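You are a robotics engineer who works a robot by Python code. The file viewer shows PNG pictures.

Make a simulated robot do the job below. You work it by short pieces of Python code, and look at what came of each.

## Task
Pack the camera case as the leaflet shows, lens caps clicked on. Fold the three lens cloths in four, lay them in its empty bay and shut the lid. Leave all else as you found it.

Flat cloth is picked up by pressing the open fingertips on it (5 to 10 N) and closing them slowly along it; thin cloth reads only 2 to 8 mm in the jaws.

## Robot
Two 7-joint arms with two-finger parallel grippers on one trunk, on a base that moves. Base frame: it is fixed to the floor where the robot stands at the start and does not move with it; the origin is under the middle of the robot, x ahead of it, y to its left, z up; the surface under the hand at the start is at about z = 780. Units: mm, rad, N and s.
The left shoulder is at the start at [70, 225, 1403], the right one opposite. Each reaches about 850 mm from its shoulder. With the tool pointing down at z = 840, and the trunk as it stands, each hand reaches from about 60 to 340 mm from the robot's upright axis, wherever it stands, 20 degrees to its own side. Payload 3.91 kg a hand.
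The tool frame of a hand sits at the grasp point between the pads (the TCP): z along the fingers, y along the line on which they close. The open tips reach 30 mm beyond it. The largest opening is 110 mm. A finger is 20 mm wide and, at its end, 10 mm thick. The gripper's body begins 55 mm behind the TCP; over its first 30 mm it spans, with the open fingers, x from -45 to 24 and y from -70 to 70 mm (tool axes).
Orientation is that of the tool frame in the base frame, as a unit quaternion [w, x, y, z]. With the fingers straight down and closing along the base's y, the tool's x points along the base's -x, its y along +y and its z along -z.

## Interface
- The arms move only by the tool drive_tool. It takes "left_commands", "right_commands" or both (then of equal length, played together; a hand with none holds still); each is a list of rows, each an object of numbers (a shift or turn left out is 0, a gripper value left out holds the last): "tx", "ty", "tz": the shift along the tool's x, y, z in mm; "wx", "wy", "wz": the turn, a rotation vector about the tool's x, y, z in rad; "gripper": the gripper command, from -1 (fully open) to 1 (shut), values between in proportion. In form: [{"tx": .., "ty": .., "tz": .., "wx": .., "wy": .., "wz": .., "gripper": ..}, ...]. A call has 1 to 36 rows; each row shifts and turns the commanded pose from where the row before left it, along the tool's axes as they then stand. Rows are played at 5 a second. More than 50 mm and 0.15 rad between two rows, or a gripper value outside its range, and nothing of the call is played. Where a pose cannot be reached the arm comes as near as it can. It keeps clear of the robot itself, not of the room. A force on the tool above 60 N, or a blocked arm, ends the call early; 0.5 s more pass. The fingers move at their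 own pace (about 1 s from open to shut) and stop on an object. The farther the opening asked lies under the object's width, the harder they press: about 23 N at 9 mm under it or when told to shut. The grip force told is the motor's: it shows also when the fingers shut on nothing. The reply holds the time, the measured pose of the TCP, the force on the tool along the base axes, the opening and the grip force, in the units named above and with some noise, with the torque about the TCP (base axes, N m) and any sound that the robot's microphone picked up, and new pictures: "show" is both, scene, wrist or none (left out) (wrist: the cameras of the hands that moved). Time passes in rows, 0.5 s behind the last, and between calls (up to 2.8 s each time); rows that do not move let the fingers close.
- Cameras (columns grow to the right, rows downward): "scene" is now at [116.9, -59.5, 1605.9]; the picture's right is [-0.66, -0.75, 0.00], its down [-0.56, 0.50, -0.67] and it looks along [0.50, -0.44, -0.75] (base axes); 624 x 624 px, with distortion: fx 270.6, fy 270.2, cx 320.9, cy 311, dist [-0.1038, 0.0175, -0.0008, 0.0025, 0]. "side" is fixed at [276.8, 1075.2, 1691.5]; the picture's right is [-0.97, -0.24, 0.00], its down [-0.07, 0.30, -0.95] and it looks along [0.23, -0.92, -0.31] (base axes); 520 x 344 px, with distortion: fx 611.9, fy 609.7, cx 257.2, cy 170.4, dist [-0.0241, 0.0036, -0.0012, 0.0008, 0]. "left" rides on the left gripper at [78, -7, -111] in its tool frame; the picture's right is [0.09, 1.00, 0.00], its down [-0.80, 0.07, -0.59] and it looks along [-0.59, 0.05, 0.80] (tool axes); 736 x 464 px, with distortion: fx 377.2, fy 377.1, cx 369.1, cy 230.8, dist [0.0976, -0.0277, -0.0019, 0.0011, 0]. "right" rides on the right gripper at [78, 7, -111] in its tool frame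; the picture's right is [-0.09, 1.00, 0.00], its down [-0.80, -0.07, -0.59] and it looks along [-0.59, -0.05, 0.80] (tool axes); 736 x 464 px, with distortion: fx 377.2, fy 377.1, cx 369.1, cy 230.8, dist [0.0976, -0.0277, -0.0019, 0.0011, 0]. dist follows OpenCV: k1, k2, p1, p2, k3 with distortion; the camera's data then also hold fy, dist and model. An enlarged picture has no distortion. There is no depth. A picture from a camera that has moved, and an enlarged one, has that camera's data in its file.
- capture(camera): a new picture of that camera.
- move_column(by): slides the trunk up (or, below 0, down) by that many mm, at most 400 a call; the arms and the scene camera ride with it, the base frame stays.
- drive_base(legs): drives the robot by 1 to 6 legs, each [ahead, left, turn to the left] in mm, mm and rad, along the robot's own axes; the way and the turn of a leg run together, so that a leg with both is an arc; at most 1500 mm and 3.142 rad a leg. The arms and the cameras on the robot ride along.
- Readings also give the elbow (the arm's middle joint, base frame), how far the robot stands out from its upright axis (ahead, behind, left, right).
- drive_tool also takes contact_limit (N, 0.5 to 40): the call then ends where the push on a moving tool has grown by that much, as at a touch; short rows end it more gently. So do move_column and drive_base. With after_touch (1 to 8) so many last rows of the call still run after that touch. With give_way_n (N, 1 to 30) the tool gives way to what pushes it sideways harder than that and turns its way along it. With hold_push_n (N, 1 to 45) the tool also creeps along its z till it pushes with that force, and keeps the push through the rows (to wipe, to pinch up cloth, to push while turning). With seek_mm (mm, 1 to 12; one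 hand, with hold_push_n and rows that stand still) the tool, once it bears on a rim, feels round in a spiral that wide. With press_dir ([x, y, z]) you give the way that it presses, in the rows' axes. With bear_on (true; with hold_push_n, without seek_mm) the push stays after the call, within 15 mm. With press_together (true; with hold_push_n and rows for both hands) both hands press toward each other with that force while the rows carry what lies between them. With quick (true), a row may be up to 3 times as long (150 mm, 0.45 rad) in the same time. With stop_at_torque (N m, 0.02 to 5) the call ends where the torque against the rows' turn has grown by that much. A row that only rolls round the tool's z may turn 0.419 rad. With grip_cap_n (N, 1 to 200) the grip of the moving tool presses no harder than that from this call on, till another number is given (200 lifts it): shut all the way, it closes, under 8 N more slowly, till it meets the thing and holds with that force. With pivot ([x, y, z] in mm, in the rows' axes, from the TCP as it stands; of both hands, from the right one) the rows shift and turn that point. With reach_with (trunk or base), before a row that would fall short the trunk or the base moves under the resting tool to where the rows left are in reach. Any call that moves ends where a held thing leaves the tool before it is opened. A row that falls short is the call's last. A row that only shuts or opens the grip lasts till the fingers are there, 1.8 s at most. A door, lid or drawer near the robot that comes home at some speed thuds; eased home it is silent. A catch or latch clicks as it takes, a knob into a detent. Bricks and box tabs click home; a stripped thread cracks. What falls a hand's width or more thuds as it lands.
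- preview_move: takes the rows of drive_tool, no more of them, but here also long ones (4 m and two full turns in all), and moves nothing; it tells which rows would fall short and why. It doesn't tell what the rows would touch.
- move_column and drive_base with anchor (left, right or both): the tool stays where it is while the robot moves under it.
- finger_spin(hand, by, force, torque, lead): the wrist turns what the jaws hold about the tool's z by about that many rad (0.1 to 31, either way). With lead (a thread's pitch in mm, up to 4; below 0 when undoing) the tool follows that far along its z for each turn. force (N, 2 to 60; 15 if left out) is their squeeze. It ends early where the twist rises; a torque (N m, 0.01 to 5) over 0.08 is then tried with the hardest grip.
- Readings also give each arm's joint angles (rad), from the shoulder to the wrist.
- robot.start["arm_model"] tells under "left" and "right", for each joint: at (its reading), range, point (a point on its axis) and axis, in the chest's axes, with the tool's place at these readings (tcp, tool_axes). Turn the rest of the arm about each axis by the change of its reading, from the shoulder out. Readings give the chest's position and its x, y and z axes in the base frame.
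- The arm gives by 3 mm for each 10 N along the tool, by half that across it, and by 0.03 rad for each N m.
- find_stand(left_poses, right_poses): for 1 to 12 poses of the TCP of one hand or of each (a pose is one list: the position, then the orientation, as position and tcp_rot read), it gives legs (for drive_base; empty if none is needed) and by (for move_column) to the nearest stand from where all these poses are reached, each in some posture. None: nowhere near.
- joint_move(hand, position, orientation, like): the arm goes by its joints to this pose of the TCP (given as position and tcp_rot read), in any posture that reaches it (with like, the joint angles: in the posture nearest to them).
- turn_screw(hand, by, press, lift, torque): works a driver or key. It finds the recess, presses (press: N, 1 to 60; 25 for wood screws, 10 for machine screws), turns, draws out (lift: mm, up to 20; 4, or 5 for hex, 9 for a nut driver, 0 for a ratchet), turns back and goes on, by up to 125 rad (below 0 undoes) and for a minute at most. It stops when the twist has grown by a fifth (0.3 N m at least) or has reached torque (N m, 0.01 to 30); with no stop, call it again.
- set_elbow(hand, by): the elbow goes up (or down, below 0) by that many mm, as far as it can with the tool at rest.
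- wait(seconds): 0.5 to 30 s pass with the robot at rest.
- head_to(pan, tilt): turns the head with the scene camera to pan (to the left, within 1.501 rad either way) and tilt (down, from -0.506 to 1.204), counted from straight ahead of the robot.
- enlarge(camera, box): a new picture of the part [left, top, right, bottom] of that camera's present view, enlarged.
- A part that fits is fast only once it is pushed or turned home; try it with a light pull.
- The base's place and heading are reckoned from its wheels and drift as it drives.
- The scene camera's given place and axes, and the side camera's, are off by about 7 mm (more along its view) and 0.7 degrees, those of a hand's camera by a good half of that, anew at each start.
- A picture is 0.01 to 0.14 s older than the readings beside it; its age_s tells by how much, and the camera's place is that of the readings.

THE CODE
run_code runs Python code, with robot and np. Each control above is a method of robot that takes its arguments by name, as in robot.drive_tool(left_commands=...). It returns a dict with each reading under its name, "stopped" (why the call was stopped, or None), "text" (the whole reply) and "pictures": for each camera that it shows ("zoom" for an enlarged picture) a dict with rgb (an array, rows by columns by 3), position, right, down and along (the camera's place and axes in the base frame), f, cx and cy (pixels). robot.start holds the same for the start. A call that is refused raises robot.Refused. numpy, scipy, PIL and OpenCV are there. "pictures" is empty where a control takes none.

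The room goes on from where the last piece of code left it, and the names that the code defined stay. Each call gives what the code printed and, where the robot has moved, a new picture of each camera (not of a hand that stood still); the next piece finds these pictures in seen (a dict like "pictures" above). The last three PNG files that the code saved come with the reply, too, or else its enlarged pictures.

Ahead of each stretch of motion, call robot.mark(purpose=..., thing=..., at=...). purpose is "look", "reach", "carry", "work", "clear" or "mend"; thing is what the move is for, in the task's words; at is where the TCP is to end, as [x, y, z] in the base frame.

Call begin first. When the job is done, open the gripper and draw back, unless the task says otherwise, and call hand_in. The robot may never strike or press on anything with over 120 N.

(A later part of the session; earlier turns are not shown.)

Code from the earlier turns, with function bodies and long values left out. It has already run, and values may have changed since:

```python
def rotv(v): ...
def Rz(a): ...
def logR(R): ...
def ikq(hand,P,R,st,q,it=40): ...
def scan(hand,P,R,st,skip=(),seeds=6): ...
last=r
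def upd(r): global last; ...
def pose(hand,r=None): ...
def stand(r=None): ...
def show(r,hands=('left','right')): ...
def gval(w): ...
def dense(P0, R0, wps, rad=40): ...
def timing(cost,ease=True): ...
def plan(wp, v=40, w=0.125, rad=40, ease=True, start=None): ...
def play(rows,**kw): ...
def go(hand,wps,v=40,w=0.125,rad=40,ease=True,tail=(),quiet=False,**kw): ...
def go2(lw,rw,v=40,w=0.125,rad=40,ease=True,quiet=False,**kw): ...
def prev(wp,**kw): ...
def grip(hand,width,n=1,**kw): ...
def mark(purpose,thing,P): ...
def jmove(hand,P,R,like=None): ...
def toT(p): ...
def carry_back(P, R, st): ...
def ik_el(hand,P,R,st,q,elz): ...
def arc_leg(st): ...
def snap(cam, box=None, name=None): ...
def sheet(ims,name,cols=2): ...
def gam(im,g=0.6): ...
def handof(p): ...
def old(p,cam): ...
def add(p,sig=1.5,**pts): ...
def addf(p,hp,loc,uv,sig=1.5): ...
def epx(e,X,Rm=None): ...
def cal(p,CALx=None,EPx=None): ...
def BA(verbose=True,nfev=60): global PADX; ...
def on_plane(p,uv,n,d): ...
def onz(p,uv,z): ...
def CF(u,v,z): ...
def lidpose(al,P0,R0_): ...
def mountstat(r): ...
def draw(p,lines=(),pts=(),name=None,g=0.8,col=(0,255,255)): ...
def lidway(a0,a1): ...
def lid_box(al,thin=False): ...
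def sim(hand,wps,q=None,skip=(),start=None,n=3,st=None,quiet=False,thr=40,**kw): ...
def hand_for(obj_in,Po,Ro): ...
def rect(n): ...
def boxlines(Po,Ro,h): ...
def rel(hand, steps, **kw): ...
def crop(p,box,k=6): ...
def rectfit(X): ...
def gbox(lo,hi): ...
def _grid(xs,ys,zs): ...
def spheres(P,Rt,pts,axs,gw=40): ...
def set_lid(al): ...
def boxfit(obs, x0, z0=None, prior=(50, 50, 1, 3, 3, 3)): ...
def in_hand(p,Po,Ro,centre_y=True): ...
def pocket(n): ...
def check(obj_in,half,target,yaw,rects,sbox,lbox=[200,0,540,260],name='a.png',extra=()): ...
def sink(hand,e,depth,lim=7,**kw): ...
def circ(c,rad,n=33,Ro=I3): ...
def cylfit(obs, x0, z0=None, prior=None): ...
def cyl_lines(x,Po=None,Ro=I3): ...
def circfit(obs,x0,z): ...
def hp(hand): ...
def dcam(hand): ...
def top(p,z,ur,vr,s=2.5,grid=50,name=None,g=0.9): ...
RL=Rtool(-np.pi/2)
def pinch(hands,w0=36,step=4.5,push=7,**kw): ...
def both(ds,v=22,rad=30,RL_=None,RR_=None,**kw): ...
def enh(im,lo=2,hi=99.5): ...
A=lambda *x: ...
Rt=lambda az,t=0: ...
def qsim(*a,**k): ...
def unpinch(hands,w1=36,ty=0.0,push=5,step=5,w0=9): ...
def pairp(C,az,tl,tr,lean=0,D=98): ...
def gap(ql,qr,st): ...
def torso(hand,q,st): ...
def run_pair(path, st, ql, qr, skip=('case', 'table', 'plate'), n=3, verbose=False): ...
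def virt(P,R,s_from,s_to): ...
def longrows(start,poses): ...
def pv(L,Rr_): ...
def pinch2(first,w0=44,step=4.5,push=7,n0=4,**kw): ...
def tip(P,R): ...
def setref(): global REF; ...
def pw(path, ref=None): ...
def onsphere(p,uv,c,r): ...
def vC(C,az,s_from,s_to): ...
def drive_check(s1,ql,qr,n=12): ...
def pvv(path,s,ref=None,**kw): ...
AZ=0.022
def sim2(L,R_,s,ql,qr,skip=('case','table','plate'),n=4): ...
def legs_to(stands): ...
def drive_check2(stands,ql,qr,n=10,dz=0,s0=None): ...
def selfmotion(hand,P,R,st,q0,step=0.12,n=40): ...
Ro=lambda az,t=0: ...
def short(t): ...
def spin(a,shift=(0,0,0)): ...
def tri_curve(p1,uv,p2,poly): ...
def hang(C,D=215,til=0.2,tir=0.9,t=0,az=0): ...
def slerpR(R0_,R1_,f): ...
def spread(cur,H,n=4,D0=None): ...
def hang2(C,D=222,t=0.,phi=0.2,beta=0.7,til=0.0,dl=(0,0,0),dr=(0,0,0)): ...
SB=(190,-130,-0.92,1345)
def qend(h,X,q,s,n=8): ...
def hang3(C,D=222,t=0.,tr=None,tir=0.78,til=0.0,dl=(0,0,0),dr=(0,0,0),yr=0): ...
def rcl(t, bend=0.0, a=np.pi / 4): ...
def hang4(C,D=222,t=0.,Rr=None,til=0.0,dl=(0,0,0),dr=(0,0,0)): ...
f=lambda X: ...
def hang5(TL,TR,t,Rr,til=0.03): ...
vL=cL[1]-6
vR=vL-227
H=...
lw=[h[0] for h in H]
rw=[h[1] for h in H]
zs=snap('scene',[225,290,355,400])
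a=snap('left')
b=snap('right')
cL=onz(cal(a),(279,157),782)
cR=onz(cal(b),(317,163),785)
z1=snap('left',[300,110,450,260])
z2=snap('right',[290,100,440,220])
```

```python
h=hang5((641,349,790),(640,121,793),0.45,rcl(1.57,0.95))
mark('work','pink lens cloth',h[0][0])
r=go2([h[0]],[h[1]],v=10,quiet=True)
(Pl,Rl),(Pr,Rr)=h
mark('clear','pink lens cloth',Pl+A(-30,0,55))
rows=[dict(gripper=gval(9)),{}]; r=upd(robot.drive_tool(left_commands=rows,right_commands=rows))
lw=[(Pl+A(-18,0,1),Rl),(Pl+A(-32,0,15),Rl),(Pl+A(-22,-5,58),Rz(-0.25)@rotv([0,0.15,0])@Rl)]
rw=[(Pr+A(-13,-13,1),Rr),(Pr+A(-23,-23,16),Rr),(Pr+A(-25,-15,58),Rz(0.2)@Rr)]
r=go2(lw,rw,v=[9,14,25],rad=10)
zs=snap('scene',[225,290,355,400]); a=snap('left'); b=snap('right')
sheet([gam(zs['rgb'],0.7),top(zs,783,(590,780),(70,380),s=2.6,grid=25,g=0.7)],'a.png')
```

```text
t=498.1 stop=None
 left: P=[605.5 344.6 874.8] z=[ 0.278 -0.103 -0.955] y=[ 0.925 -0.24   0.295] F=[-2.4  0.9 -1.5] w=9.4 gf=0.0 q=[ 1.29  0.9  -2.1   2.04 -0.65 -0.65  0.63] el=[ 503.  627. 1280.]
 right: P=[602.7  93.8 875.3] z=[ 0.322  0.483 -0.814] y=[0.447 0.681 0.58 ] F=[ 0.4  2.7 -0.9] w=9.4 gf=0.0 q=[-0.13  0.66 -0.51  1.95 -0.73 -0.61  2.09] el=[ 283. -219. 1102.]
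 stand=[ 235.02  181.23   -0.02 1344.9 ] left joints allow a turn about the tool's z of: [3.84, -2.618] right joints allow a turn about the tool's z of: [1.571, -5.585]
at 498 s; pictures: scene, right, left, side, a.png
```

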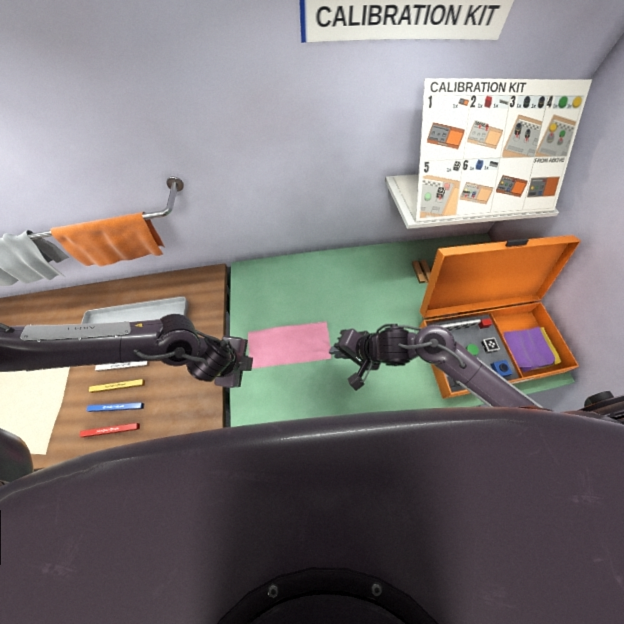

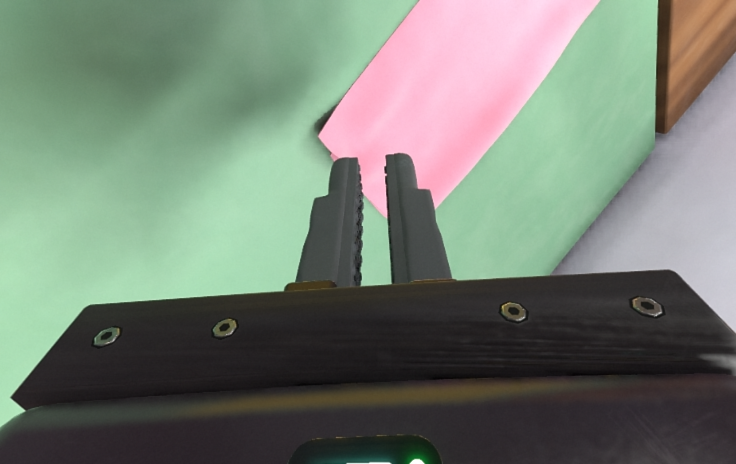

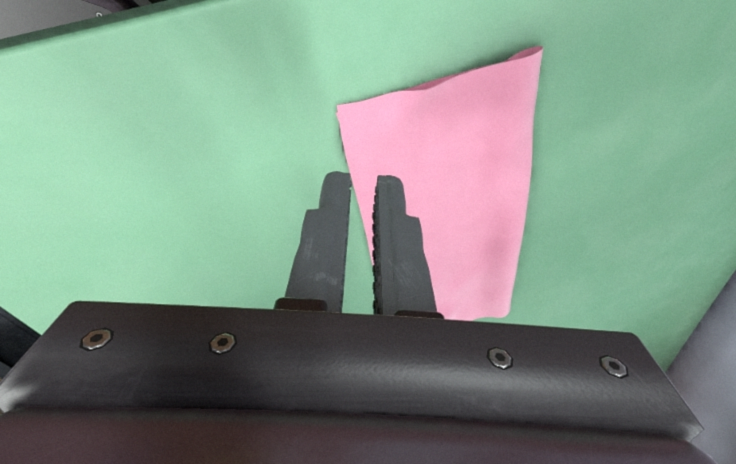

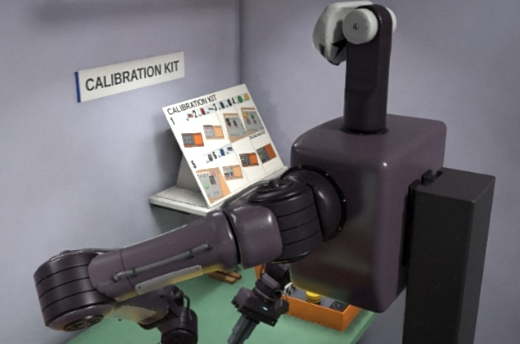

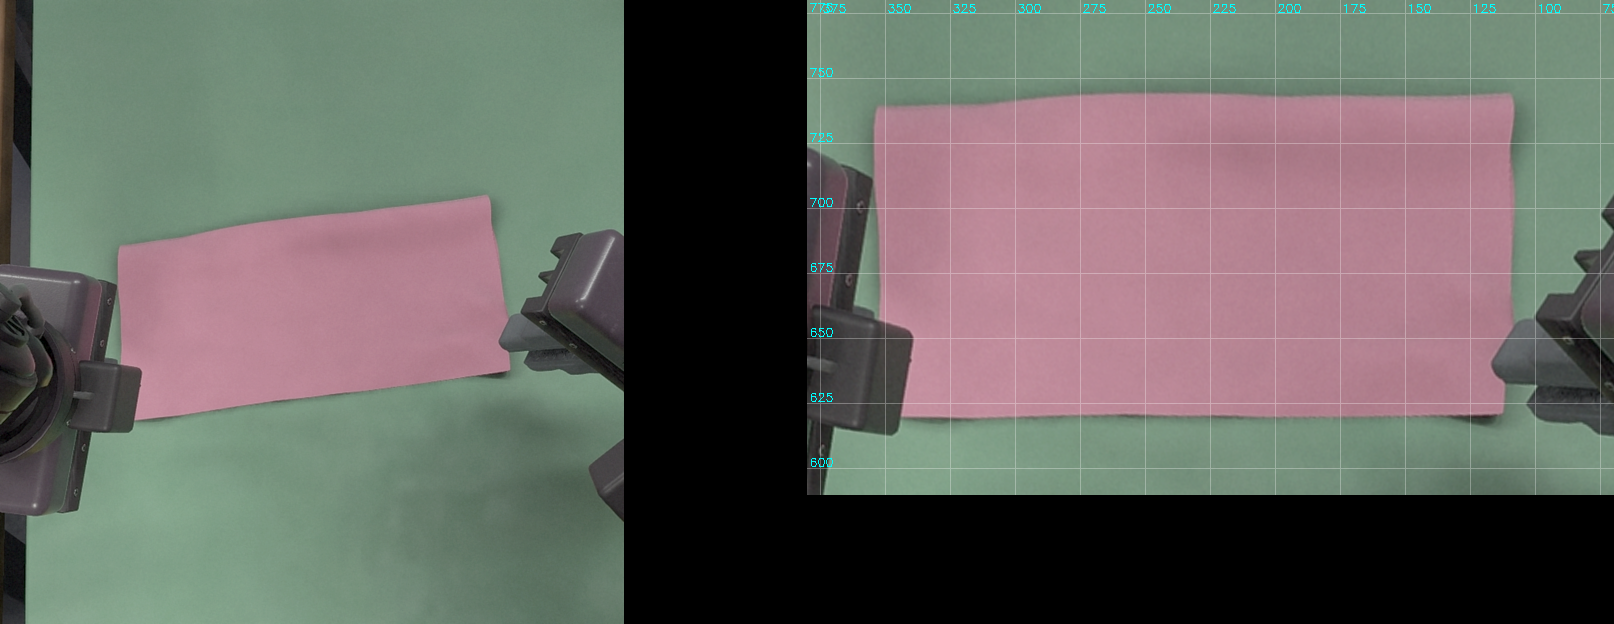

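```python
(Pl1,Rl1),(Pr1,Rr1)=pairp((681,233.5,787.5),0,0.05,0.3,D=92)
Pl,Rl=pose('left'); Pr,Rr=pose('right')
lw=[(A(705,320,875),slerpR(Rl,Rl1,0.55),37.5),(Pl1+A(3,3,32),Rl1),(Pl1,Rl1)]
rw=[(A(610,150,870),slerpR(Rr,Rr1,0.7),37.5),(Pr1+A(-3,-3,32),Rr1),(Pr1,Rr1)]
prev({'left':lw,'right':rw},v=28,w=0.135,rad=22)
print(sim2(lw,rw,stand(),np.array(last['left_joint angles']),np.array(last['right_joint angles']),skip=('plate','table')))
rows,_=plan({'left':lw,'right':rw},28,0.135,22)
if 'every' in robot.preview_move(**{h+'_commands':x for h,x in rows.items()})['text']:
    mark('reach','pink lens cloth',Pl1)
    r=go2(lw,rw,v=28,w=0.135,rad=22)
    pl=snap('left'); pr=snap('right')
```

```text
13 rows: every row is in reach
{'jm': 0.32, 'err': 0, 'lelv': 404, 'lq4': 1.04, 'relv': -209, 'rq4': 1.4}
t=501.1 stop=None
 left: P=[728.3 233.8 816.8] z=[-0.049  0.    -0.999] y=[ 0.001 -1.    -0.001] F=[-2.7  0.4  0.6] w=37.4 gf=0.0 q=[ 1.35  0.08 -2.24  1.07 -0.88  0.14 -0.44] el=[ 600.  408. 1266.]
 right: P=[626.5 233.5 816.1] z=[ 0.29   0.003 -0.957] y=[-0.002  1.     0.003] F=[-0.4  0.2 -0.3] w=37.4 gf=0.1 q=[ 0.44  0.17 -1.2   1.42 -0.67 -1.24  1.82] el=[ 435.  -79. 1078.]
 stand=[ 235.02  181.23   -0.02 1344.7 ] left joints allow a turn about the tool's z of: [2.793, -5.585] right joints allow a turn about the tool's z of: [2.967, -4.712]
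at 501 s; pictures: scene, right, left, side
```

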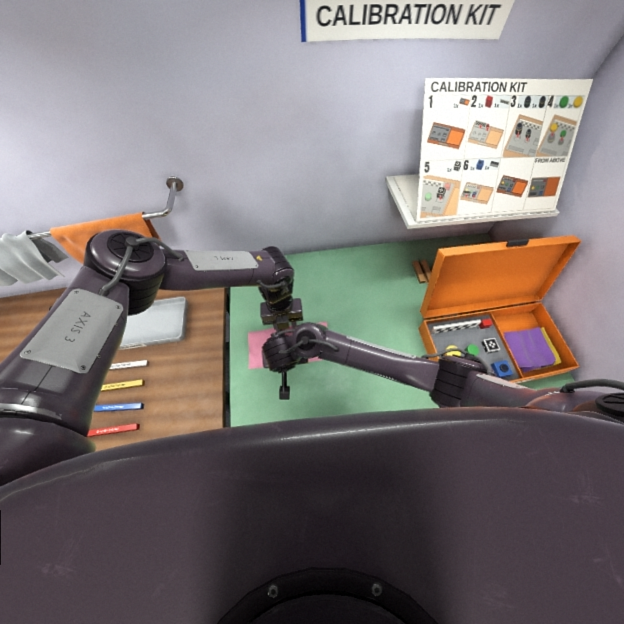

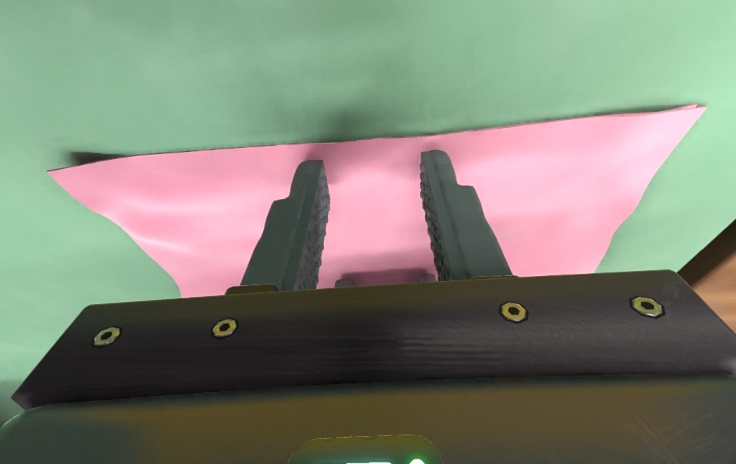

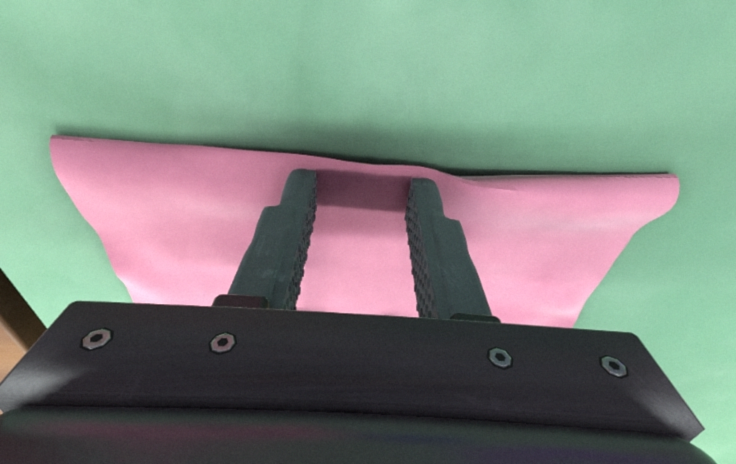

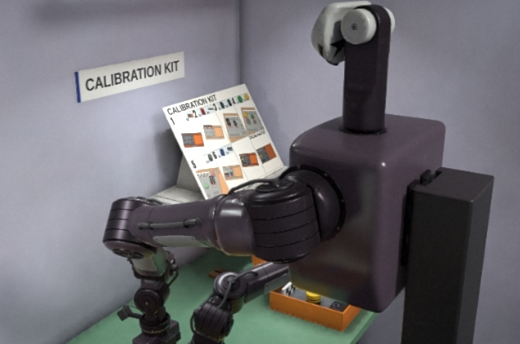

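```python
print('left cam:',[onz(cal(pl),uv,z).round() for uv,z in (((51,139),786),((679,180),786),((360,164),785))], tip(*pose('left')).round(1))
print('right cam:',[onz(cal(pr),uv,z).round() for uv,z in (((48,171),786),((707,107),784),((696,104),782),((380,139),783))], tip(*pose('right')).round(1))
```

```text
left cam: [array([746., 342., 786.]), array([749., 115., 786.]), array([747., 234., 785.])] [726.8 233.8 786.8]
right cam: [array([622., 113., 786.]), array([619., 341., 784.]), array([619., 338., 782.]), array([620., 234., 783.])] [635.2 233.6 787.4]
at 501 s; pictures: none, as the robot has not moved
```

```python
mark('work','pink lens cloth',pose('left')[0]+A(0,-3,-4))
r=pinch2({'left':(1,-3.3,-2.5),'right':(0,-3.3,-2.5)},w0=37.5,step=4)
a=snap('left',[230,80,500,250]); b=snap('right',[230,80,500,250]); sheet([gam(a['rgb'],1.0),gam(b['rgb'],1.2)],'s.png')
```

```text
t=511.3 stop=None
 left: P=[730.2 229.1 811.6] z=[-0.042 -0.002 -0.999] y=[-0.003 -1.     0.003] F=[-2.4 -0.9  5.4] w=5.2 gf=2.6 q=[ 1.33  0.06 -2.24  1.03 -0.87  0.15 -0.45] el=[ 598.  402. 1261.]
 right: P=[627.7 230.8 813.3] z=[ 0.293  0.008 -0.956] y=[-0.002  1.     0.008] F=[-0.8 -0.7  7.6] w=5.9 gf=3.4 q=[ 0.45  0.18 -1.2   1.42 -0.65 -1.23  1.81] el=[ 436.  -81. 1079.]
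 stand=[ 235.02  181.23   -0.02 1344.8 ] left joints allow a turn about the tool's z of: [2.793, -5.585] right joints allow a turn about the tool's z of: [2.793, -6.283]
at 511 s; pictures: scene, right, left, side, s.png
```

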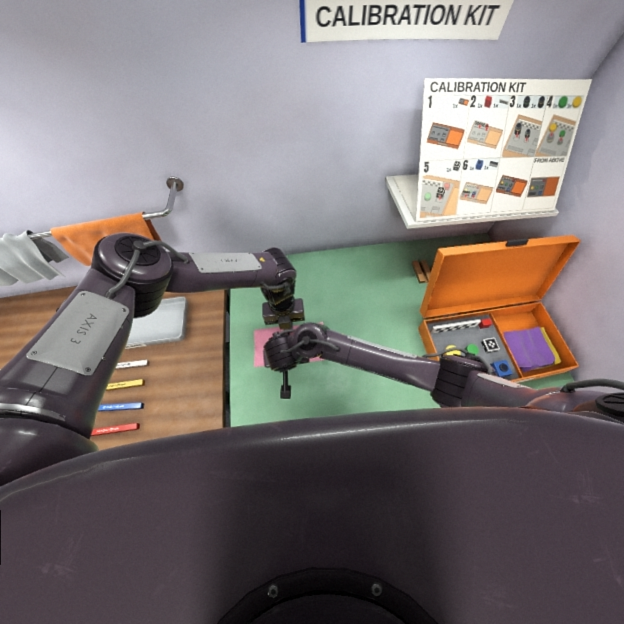

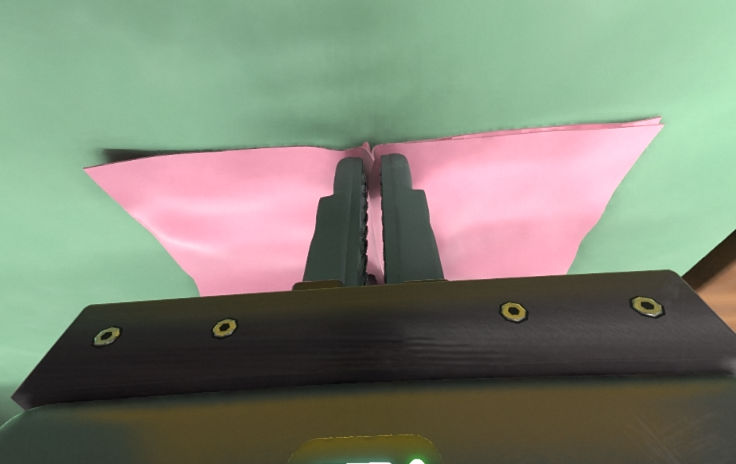

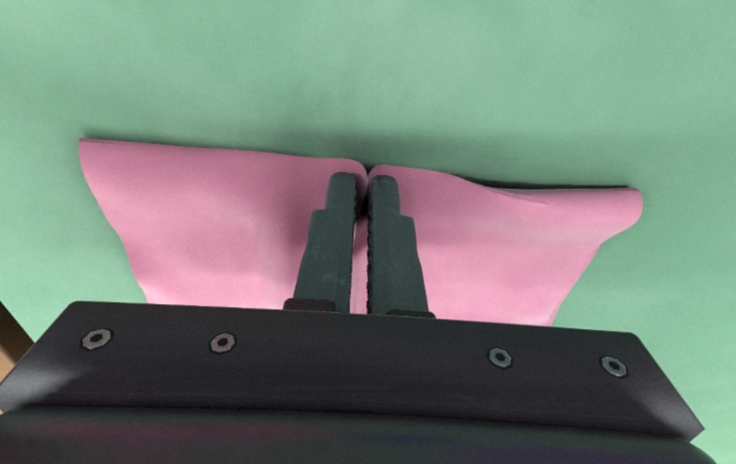

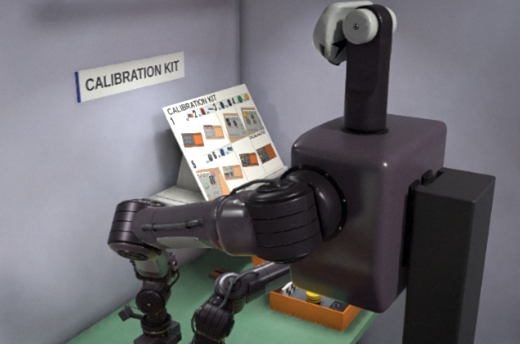

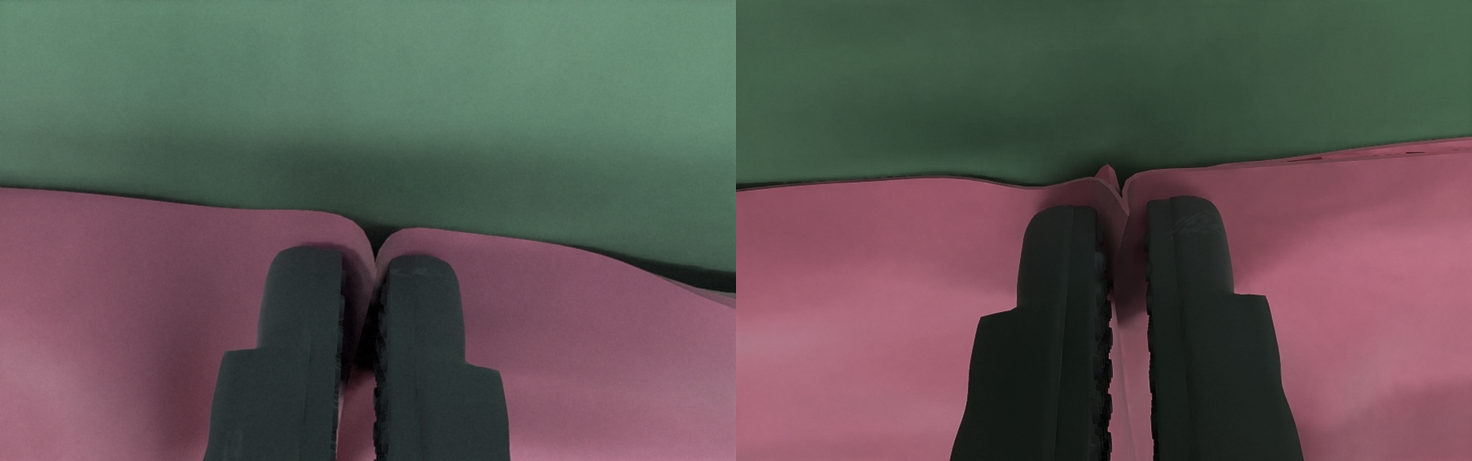

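```python
setref()
C=REF['C']; az=REF['az']
mark('work','pink lens cloth',pose('left')[0]+A(0,0,60))
L,R_=pw([(C+A(0,0,58),az,0)])
r=go2(L,R_,v=14,rad=10)
a=snap('left',[260,60,480,220]); b=snap('right',[260,40,480,200]); sheet([gam(a['rgb'],0.8),gam(b['rgb'],0.8)],'s.png')
```

```text
ref [682.7 230.  783.1] -0.022 92.5
t=513.0 stop=None
 left: P=[730.4 230.4 867. ] z=[-0.055 -0.    -0.999] y=[-0.002 -1.     0.   ] F=[-2.5  1.   0.1] w=2.4 gf=22.7 q=[ 1.45  0.13 -2.18  1.21 -0.96  0.14 -0.41] el=[ 606.  424. 1298.]
 right: P=[627.7 230.8 867.7] z=[ 0.292  0.005 -0.957] y=[-0.     1.     0.006] F=[ 0.6  0.6 -0.7] w=2.4 gf=23.1 q=[ 0.34  0.14 -0.99  1.57 -0.82 -1.41  1.78] el=[ 409.  -72. 1066.]
 stand=[ 235.02  181.23   -0.02 1344.7 ] left joints allow a turn about the tool's z of: [2.793, -3.84] right joints allow a turn about the tool's z of: [3.142, -6.283]
at 513 s; pictures: scene, right, left, side, s.png
```

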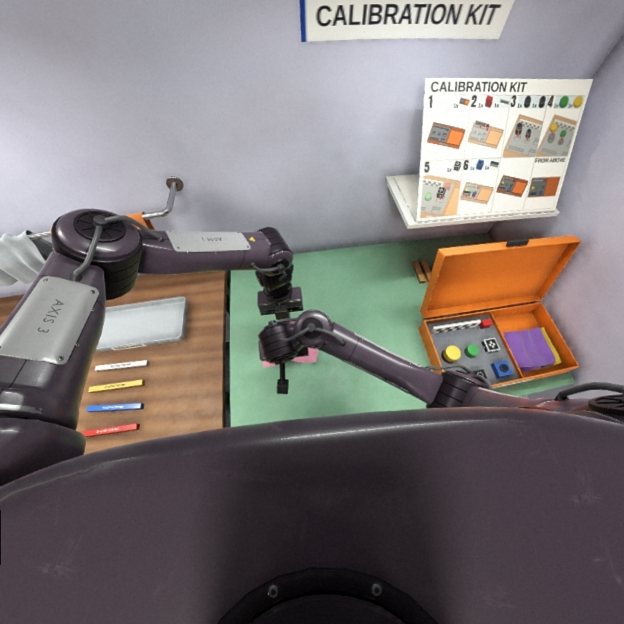

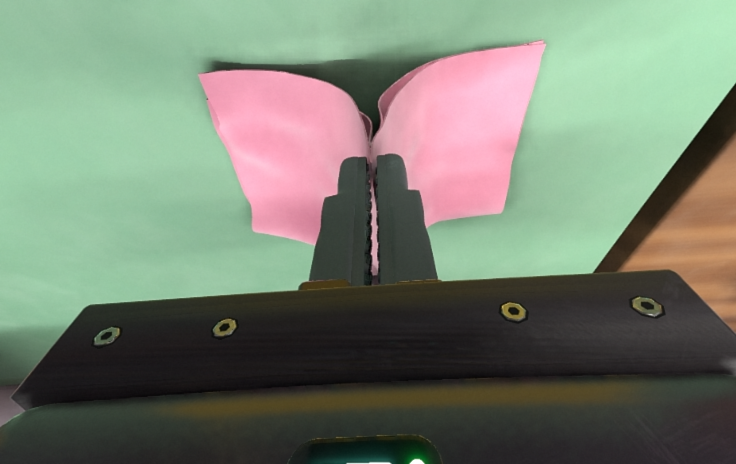

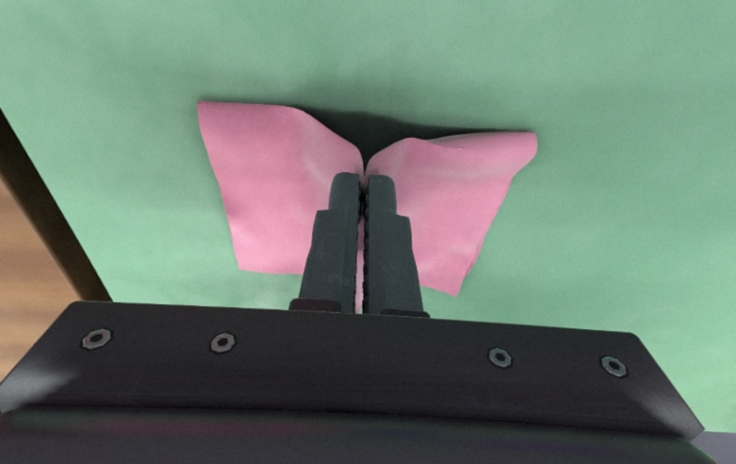

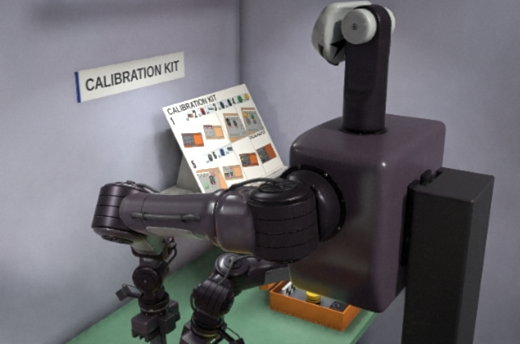

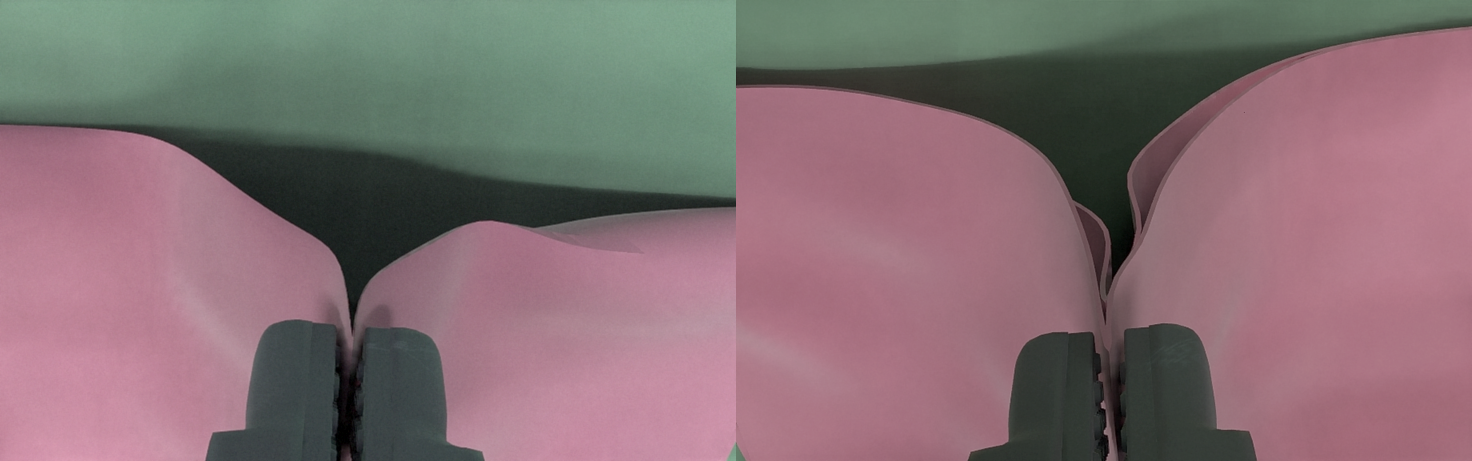

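```python
st=stand(); Cn=(tip(*pose('left'))+tip(*pose('right')))/2
Ct,azt=vC((547,-455,975),AZ,SB,st)
path=[(Cn+A(5,0,70),REF['az']+0.2,0.1),(Ct,azt,0.35)]
tail=[((551,-452,925),AZ,0.27),((553,-392,912),AZ,0.2),((553,-385,893),AZ,0.2),((555,-440,889),AZ,0.22),((559,-490,866),AZ,0.25),((562,-525,830),AZ,0.28),((563,-535,810),AZ,0.3)]
tail=[vC(c,a_,SB,st)+(l,) for c,a_,l in tail]
lw,rw=pw(path+tail); rows,_=plan({'left':lw,'right':rw},v=25,w=0.11,rad=25)
t=robot.preview_move(**{h+'_commands':x[:36] for h,x in rows.items()})['text']; print(t)
assert 'every' in t
lw,rw=pw(path)
mark('work','pink lens cloth',lw[-1][0])
r=go2(lw,rw,v=20,w=0.09,rad=40)
ql=np.array(last['left_joint angles']); qr=np.array(last['right_joint angles'])
for vias in ([(112,-45,-0.55)],[(120,-20,-0.55)]):
    print(vias,drive_check2(vias+[SB],ql,qr))
```

```text
every row is in reach
t=516.9 stop=None
 left: P=[ 730.9  302.6 1001.2] z=[ 0.256 -0.24  -0.936] y=[ 0.758 -0.552  0.349] F=[-1.7  0.4 -2.6] w=2.4 gf=23.0 q=[ 1.6   0.81 -1.92  1.89 -0.9  -0.2   0.4 ] el=[ 535.  606. 1343.]
 right: P=[ 669.9  220.9 1003.5] z=[ 0.43   0.034 -0.902] y=[-0.761  0.552 -0.342] F=[ 0.4 -0.7 -0.5] w=2.4 gf=22.5 q=[ 0.22 -0.08 -0.6   1.81 -1.16 -1.74  0.72] el=[ 383.  -10. 1057.]
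 stand=[ 235.02  181.23   -0.02 1344.5 ] left joints allow a turn about the tool's z of: [3.665, -2.793] right joints allow a turn about the tool's z of: [4.014, 0.0]
[(112, -45, -0.55)] {'llidT': (68, 1.6), 'ltab': (55, 1.8)}
[(120, -20, -0.55)] {'llidL': (66, 1.3), 'llidT': (64, 1.5), 'ltab': (54, 1.8)}
at 517 s; pictures: scene, right, left, side
```

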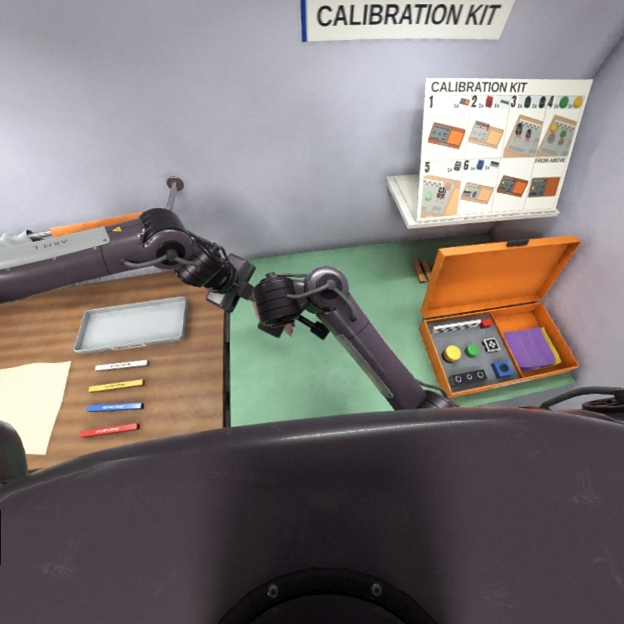

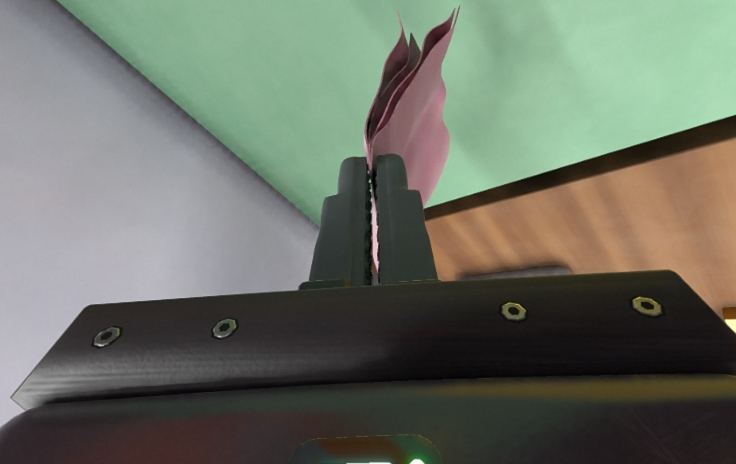

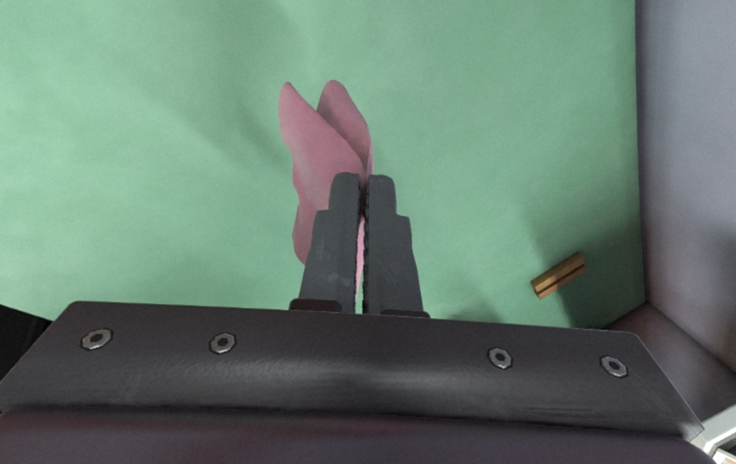

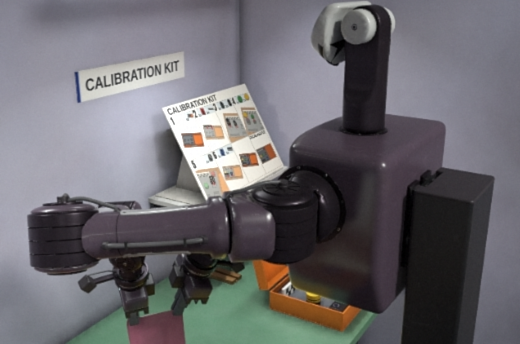

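```python
zc=snap('scene',[415,290,590,405]); top(zc,833,(440,730),(-630,-140),s=2.2,grid=25,name='t.png')
```

```text
at 517 s; pictures: t.png
```

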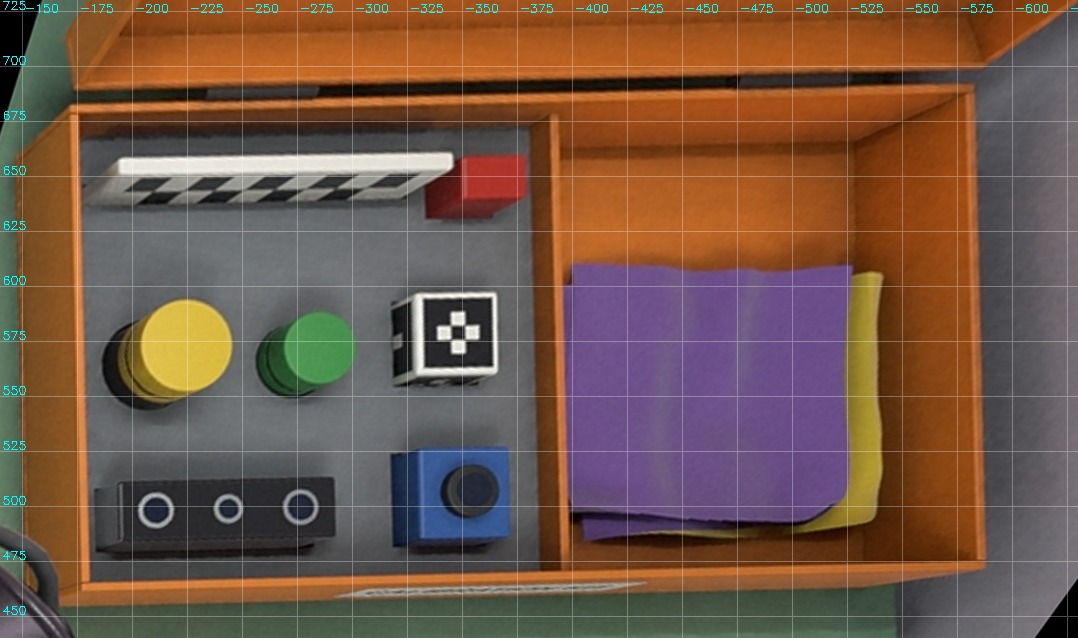

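```python
mark('carry','pink lens cloth',virt(*pose('left'),stand(),SB)[0])
r=upd(robot.drive_base(legs=legs_to([(112,-45,-0.55),SB]))); show(r)
a=snap('left'); b=snap('right'); z4=snap('side',[320,205,400,285])
m1=top(a,833,(440,730),(-630,-380),s=2,grid=25); m2=top(b,833,(440,730),(-630,-380),s=2,grid=25)
sheet([m1,m2,gam(z4['rgb'],0.7)],'a.png',cols=3)
```

```text
t=520.8 stop=None
 left: P=[ 599.2 -439.4 1000.5] z=[-0.022 -0.348 -0.937] y=[ 0.055 -0.936  0.347] F=[-0.7  1.7 -1. ] w=2.4 gf=22.7 q=[ 1.59  0.81 -1.92  1.89 -0.9  -0.2   0.4 ] el=[ 709.  -94. 1343.]
 right: P=[ 497.5 -444.3 1002.8] z=[ 0.303 -0.307 -0.902] y=[-0.066  0.938 -0.341] F=[-1.8  1.2 -0.2] w=2.4 gf=22.4 q=[ 0.22 -0.08 -0.6   1.81 -1.17 -1.74  0.72] el=[ 137. -368. 1057.]
 stand=[ 192.72 -131.9    -0.9  1344.4 ]
at 522 s; pictures: scene, right, left, side, a.png
```

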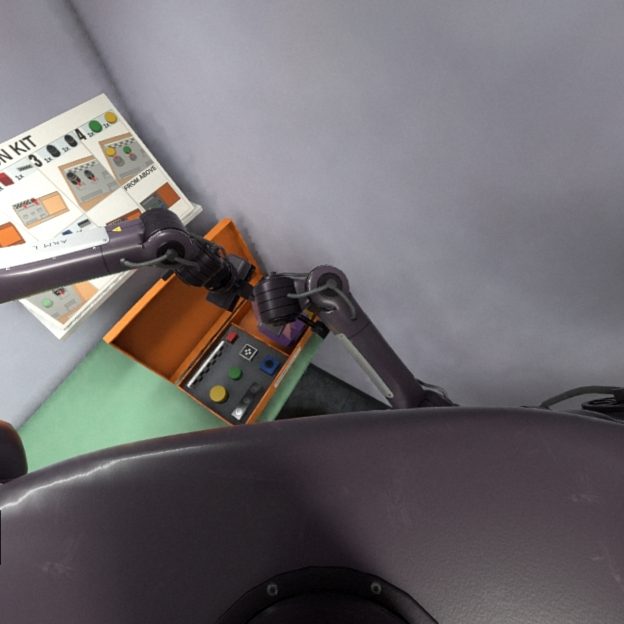

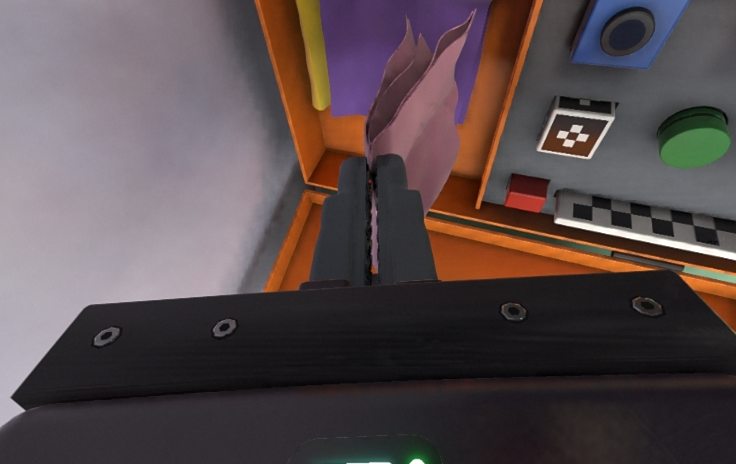

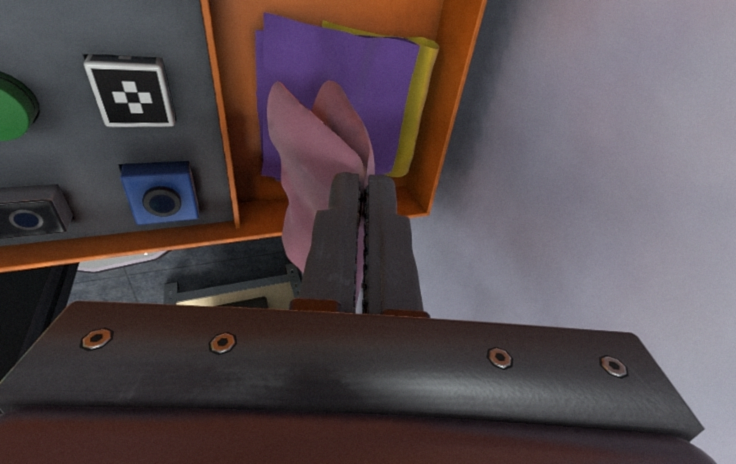

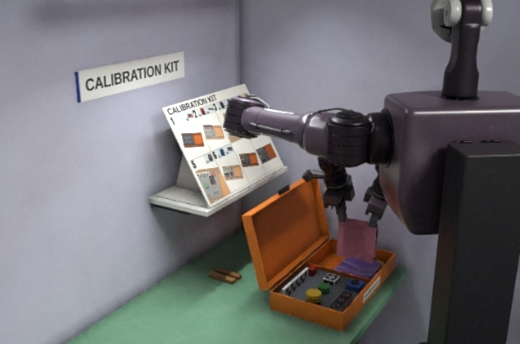

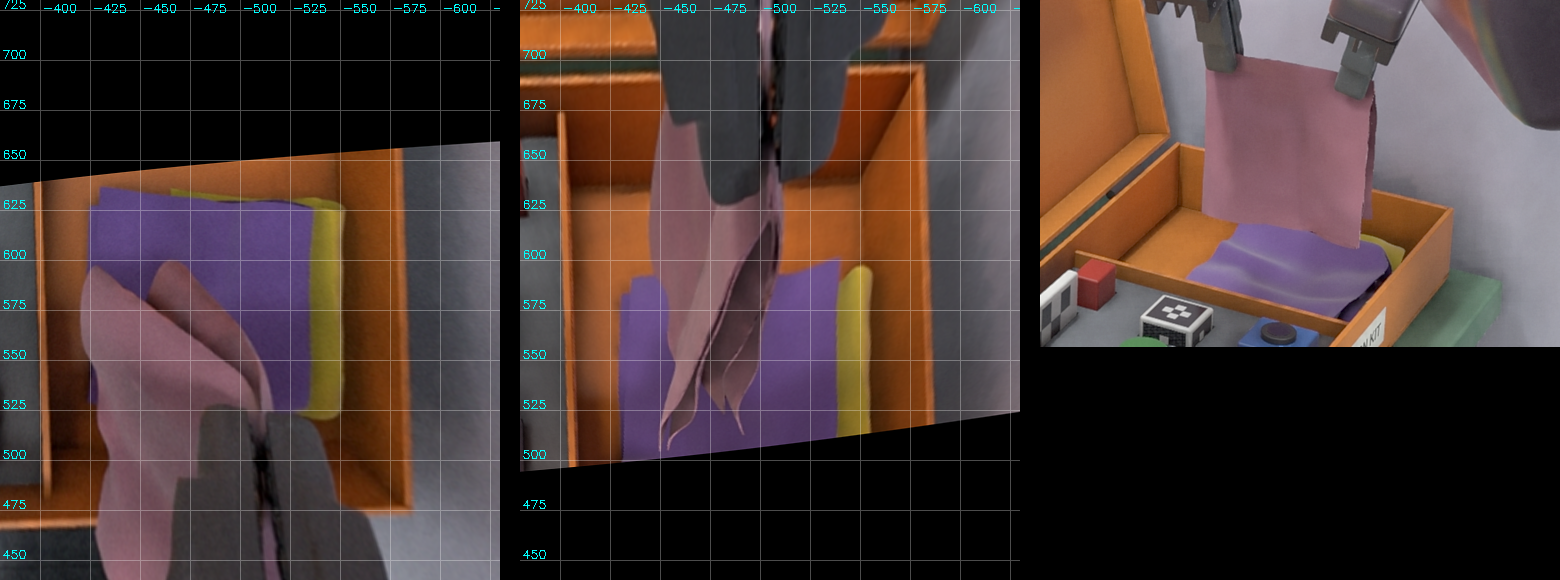

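```python
AZ2=0.033; off=A(3,5,0)
path=[((558,-448,924),AZ2,0.27),((559,-418,913),AZ2,0.23),((560,-388,908),AZ2,0.2),((560,-382,892),AZ2,0.2)]
lw,rw=pw(path); prev({'left':lw,'right':rw},v=20,w=0.1,rad=15)
ql=np.array(last['left_joint angles']); qr=np.array(last['right_joint angles'])
st=stand(); st2=(st[0]-off[0],st[1]-off[1],st[2],st[3])
w=sim2([(p-off,R) for p,R in lw],[(p-off,R) for p,R in rw],st2,ql,qr); print(w)
assert w.get('ltab',30)>=14 and w.get('llid',30)>=14
mark('carry','pink lens cloth',lw[-1][0])
r=go2(lw,rw,v=18,w=0.1,rad=15)
a=snap('left'); b=snap('right'); z4=snap('side',[320,215,400,295],'z.png')
```

```text
8 rows: every row is in reach
{'jm': 0.3, 'err': 0, 'lelv': -126, 'ltab': 19, 'lq4': 1.82, 'relv': -417, 'rq4': 1.65}
t=525.2 stop=None
 left: P=[ 606.8 -374.1  920. ] z=[-0.034 -0.21  -0.977] y=[ 0.055 -0.976  0.208] F=[-0.8  3.  -1.1] w=2.4 gf=23.2 q=[ 1.48  0.84 -2.04  1.84 -0.85 -0.22  0.31] el=[ 708.  -84. 1317.]
 right: P=[ 504.1 -377.3  921.9] z=[ 0.299 -0.167 -0.94 ] y=[-0.057  0.98  -0.192] F=[ 1.  -0.7  0. ] w=2.4 gf=23.1 q=[ 0.31  0.07 -0.91  1.67 -0.98 -1.44  0.92] el=[ 120. -410. 1063.]
 stand=[ 192.72 -131.9    -0.9  1344.9 ] left joints allow a turn about the tool's z of: [3.491, -2.793] right joints allow a turn about the tool's z of: [4.014, -5.585]
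at 526 s; pictures: scene, right, left, side, z.png
```

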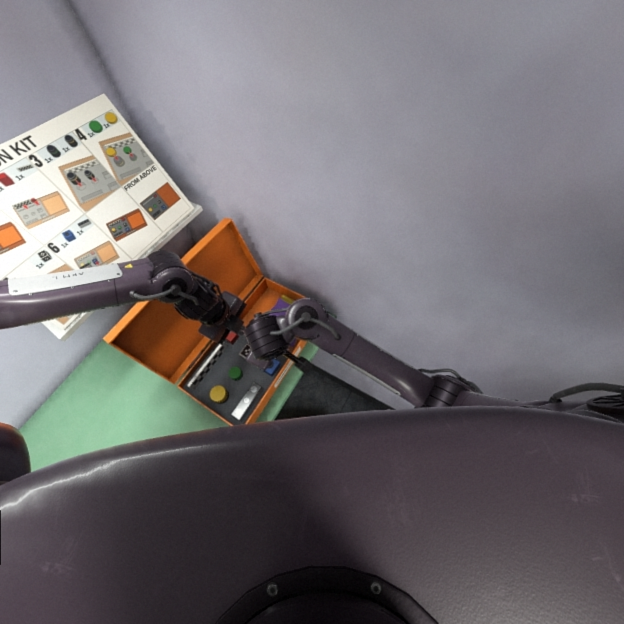

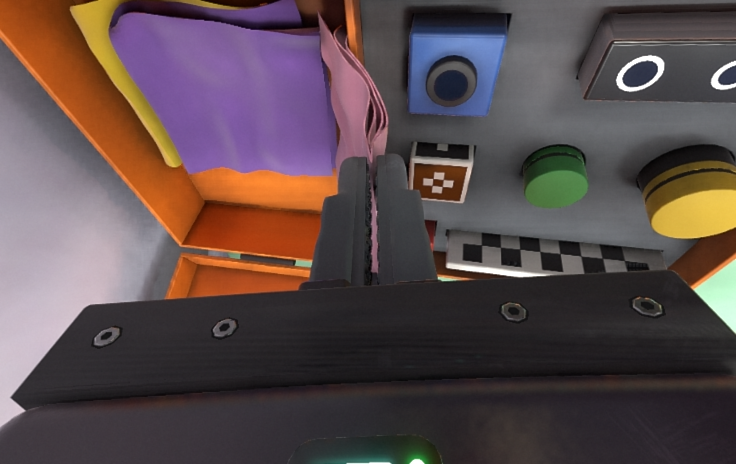

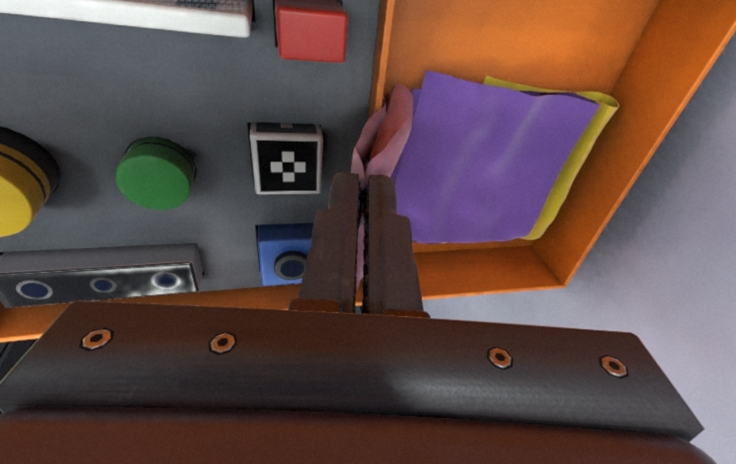

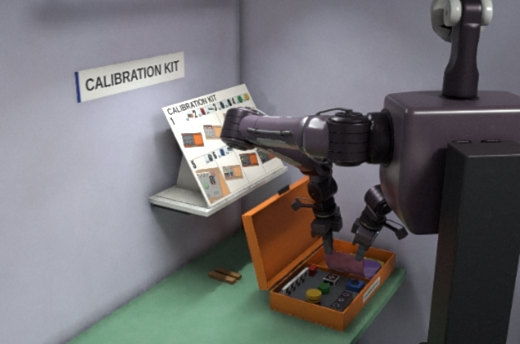

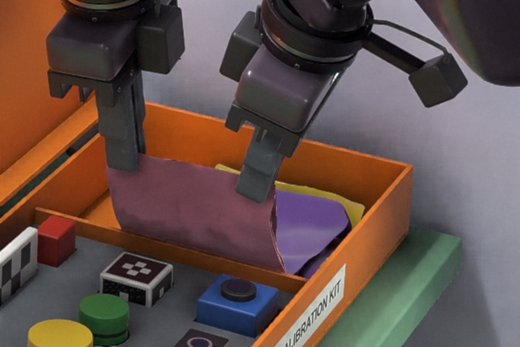

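```python
path=[((561,-432,890),AZ2,0.22),((563,-483,869),AZ2,0.25),((565,-514,837),AZ2,0.28),((566,-524,817),AZ2,0.3)]
lw,rw=pw(path)
ql=np.array(last['left_joint angles']); qr=np.array(last['right_joint angles'])
w=sim2([(p-off,R) for p,R in lw],[(p-off,R) for p,R in rw],st2,ql,qr); print(w)
assert w.get('ltab',30)>=14 and w.get('llid',30)>=14
mark('carry','pink lens cloth',lw[-1][0])
r=go2(lw,rw,v=17,w=0.1,rad=25)
a=snap('left'); b=snap('right'); z4=snap('side',[320,215,400,295]); c=snap('scene',[255,290,320,355])
sheet([top(a,798,(470,700),(-600,-390),s=2.6,grid=25,g=0.7),gam(c['rgb'],0.7),gam(z4['rgb'],0.7)],'a.png',cols=3)
```

```text
{'jm': 0.46, 'err': 0, 'lelv': -206, 'ltab': 22, 'llid': 27, 'lq4': 1.18, 'relv': -502, 'rq4': 1.36}
t=530.0 stop=None
 left: P=[ 612.6 -512.9  843.2] z=[-0.032 -0.295 -0.955] y=[ 0.047 -0.955  0.293] F=[-1.3  1.7 -0.7] w=2.4 gf=22.8 q=[ 1.28  0.4  -1.98  1.21 -0.69 -0.09  0.19] el=[ 657. -196. 1256.]
 right: P=[ 511.  -517.9  846.2] z=[ 0.305 -0.257 -0.917] y=[-0.054  0.957 -0.286] F=[-0.6  0.8 -0.7] w=2.4 gf=22.8 q=[ 0.57  0.27 -1.1   1.38 -0.64 -1.04  0.71] el=[ 112. -497. 1103.]
 stand=[ 192.72 -131.9    -0.9  1344.4 ] left joints allow a turn about the tool's z of: [3.491, -4.887] right joints allow a turn about the tool's z of: [2.967, -5.061]
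at 530 s; pictures: scene, right, left, side, a.png
```

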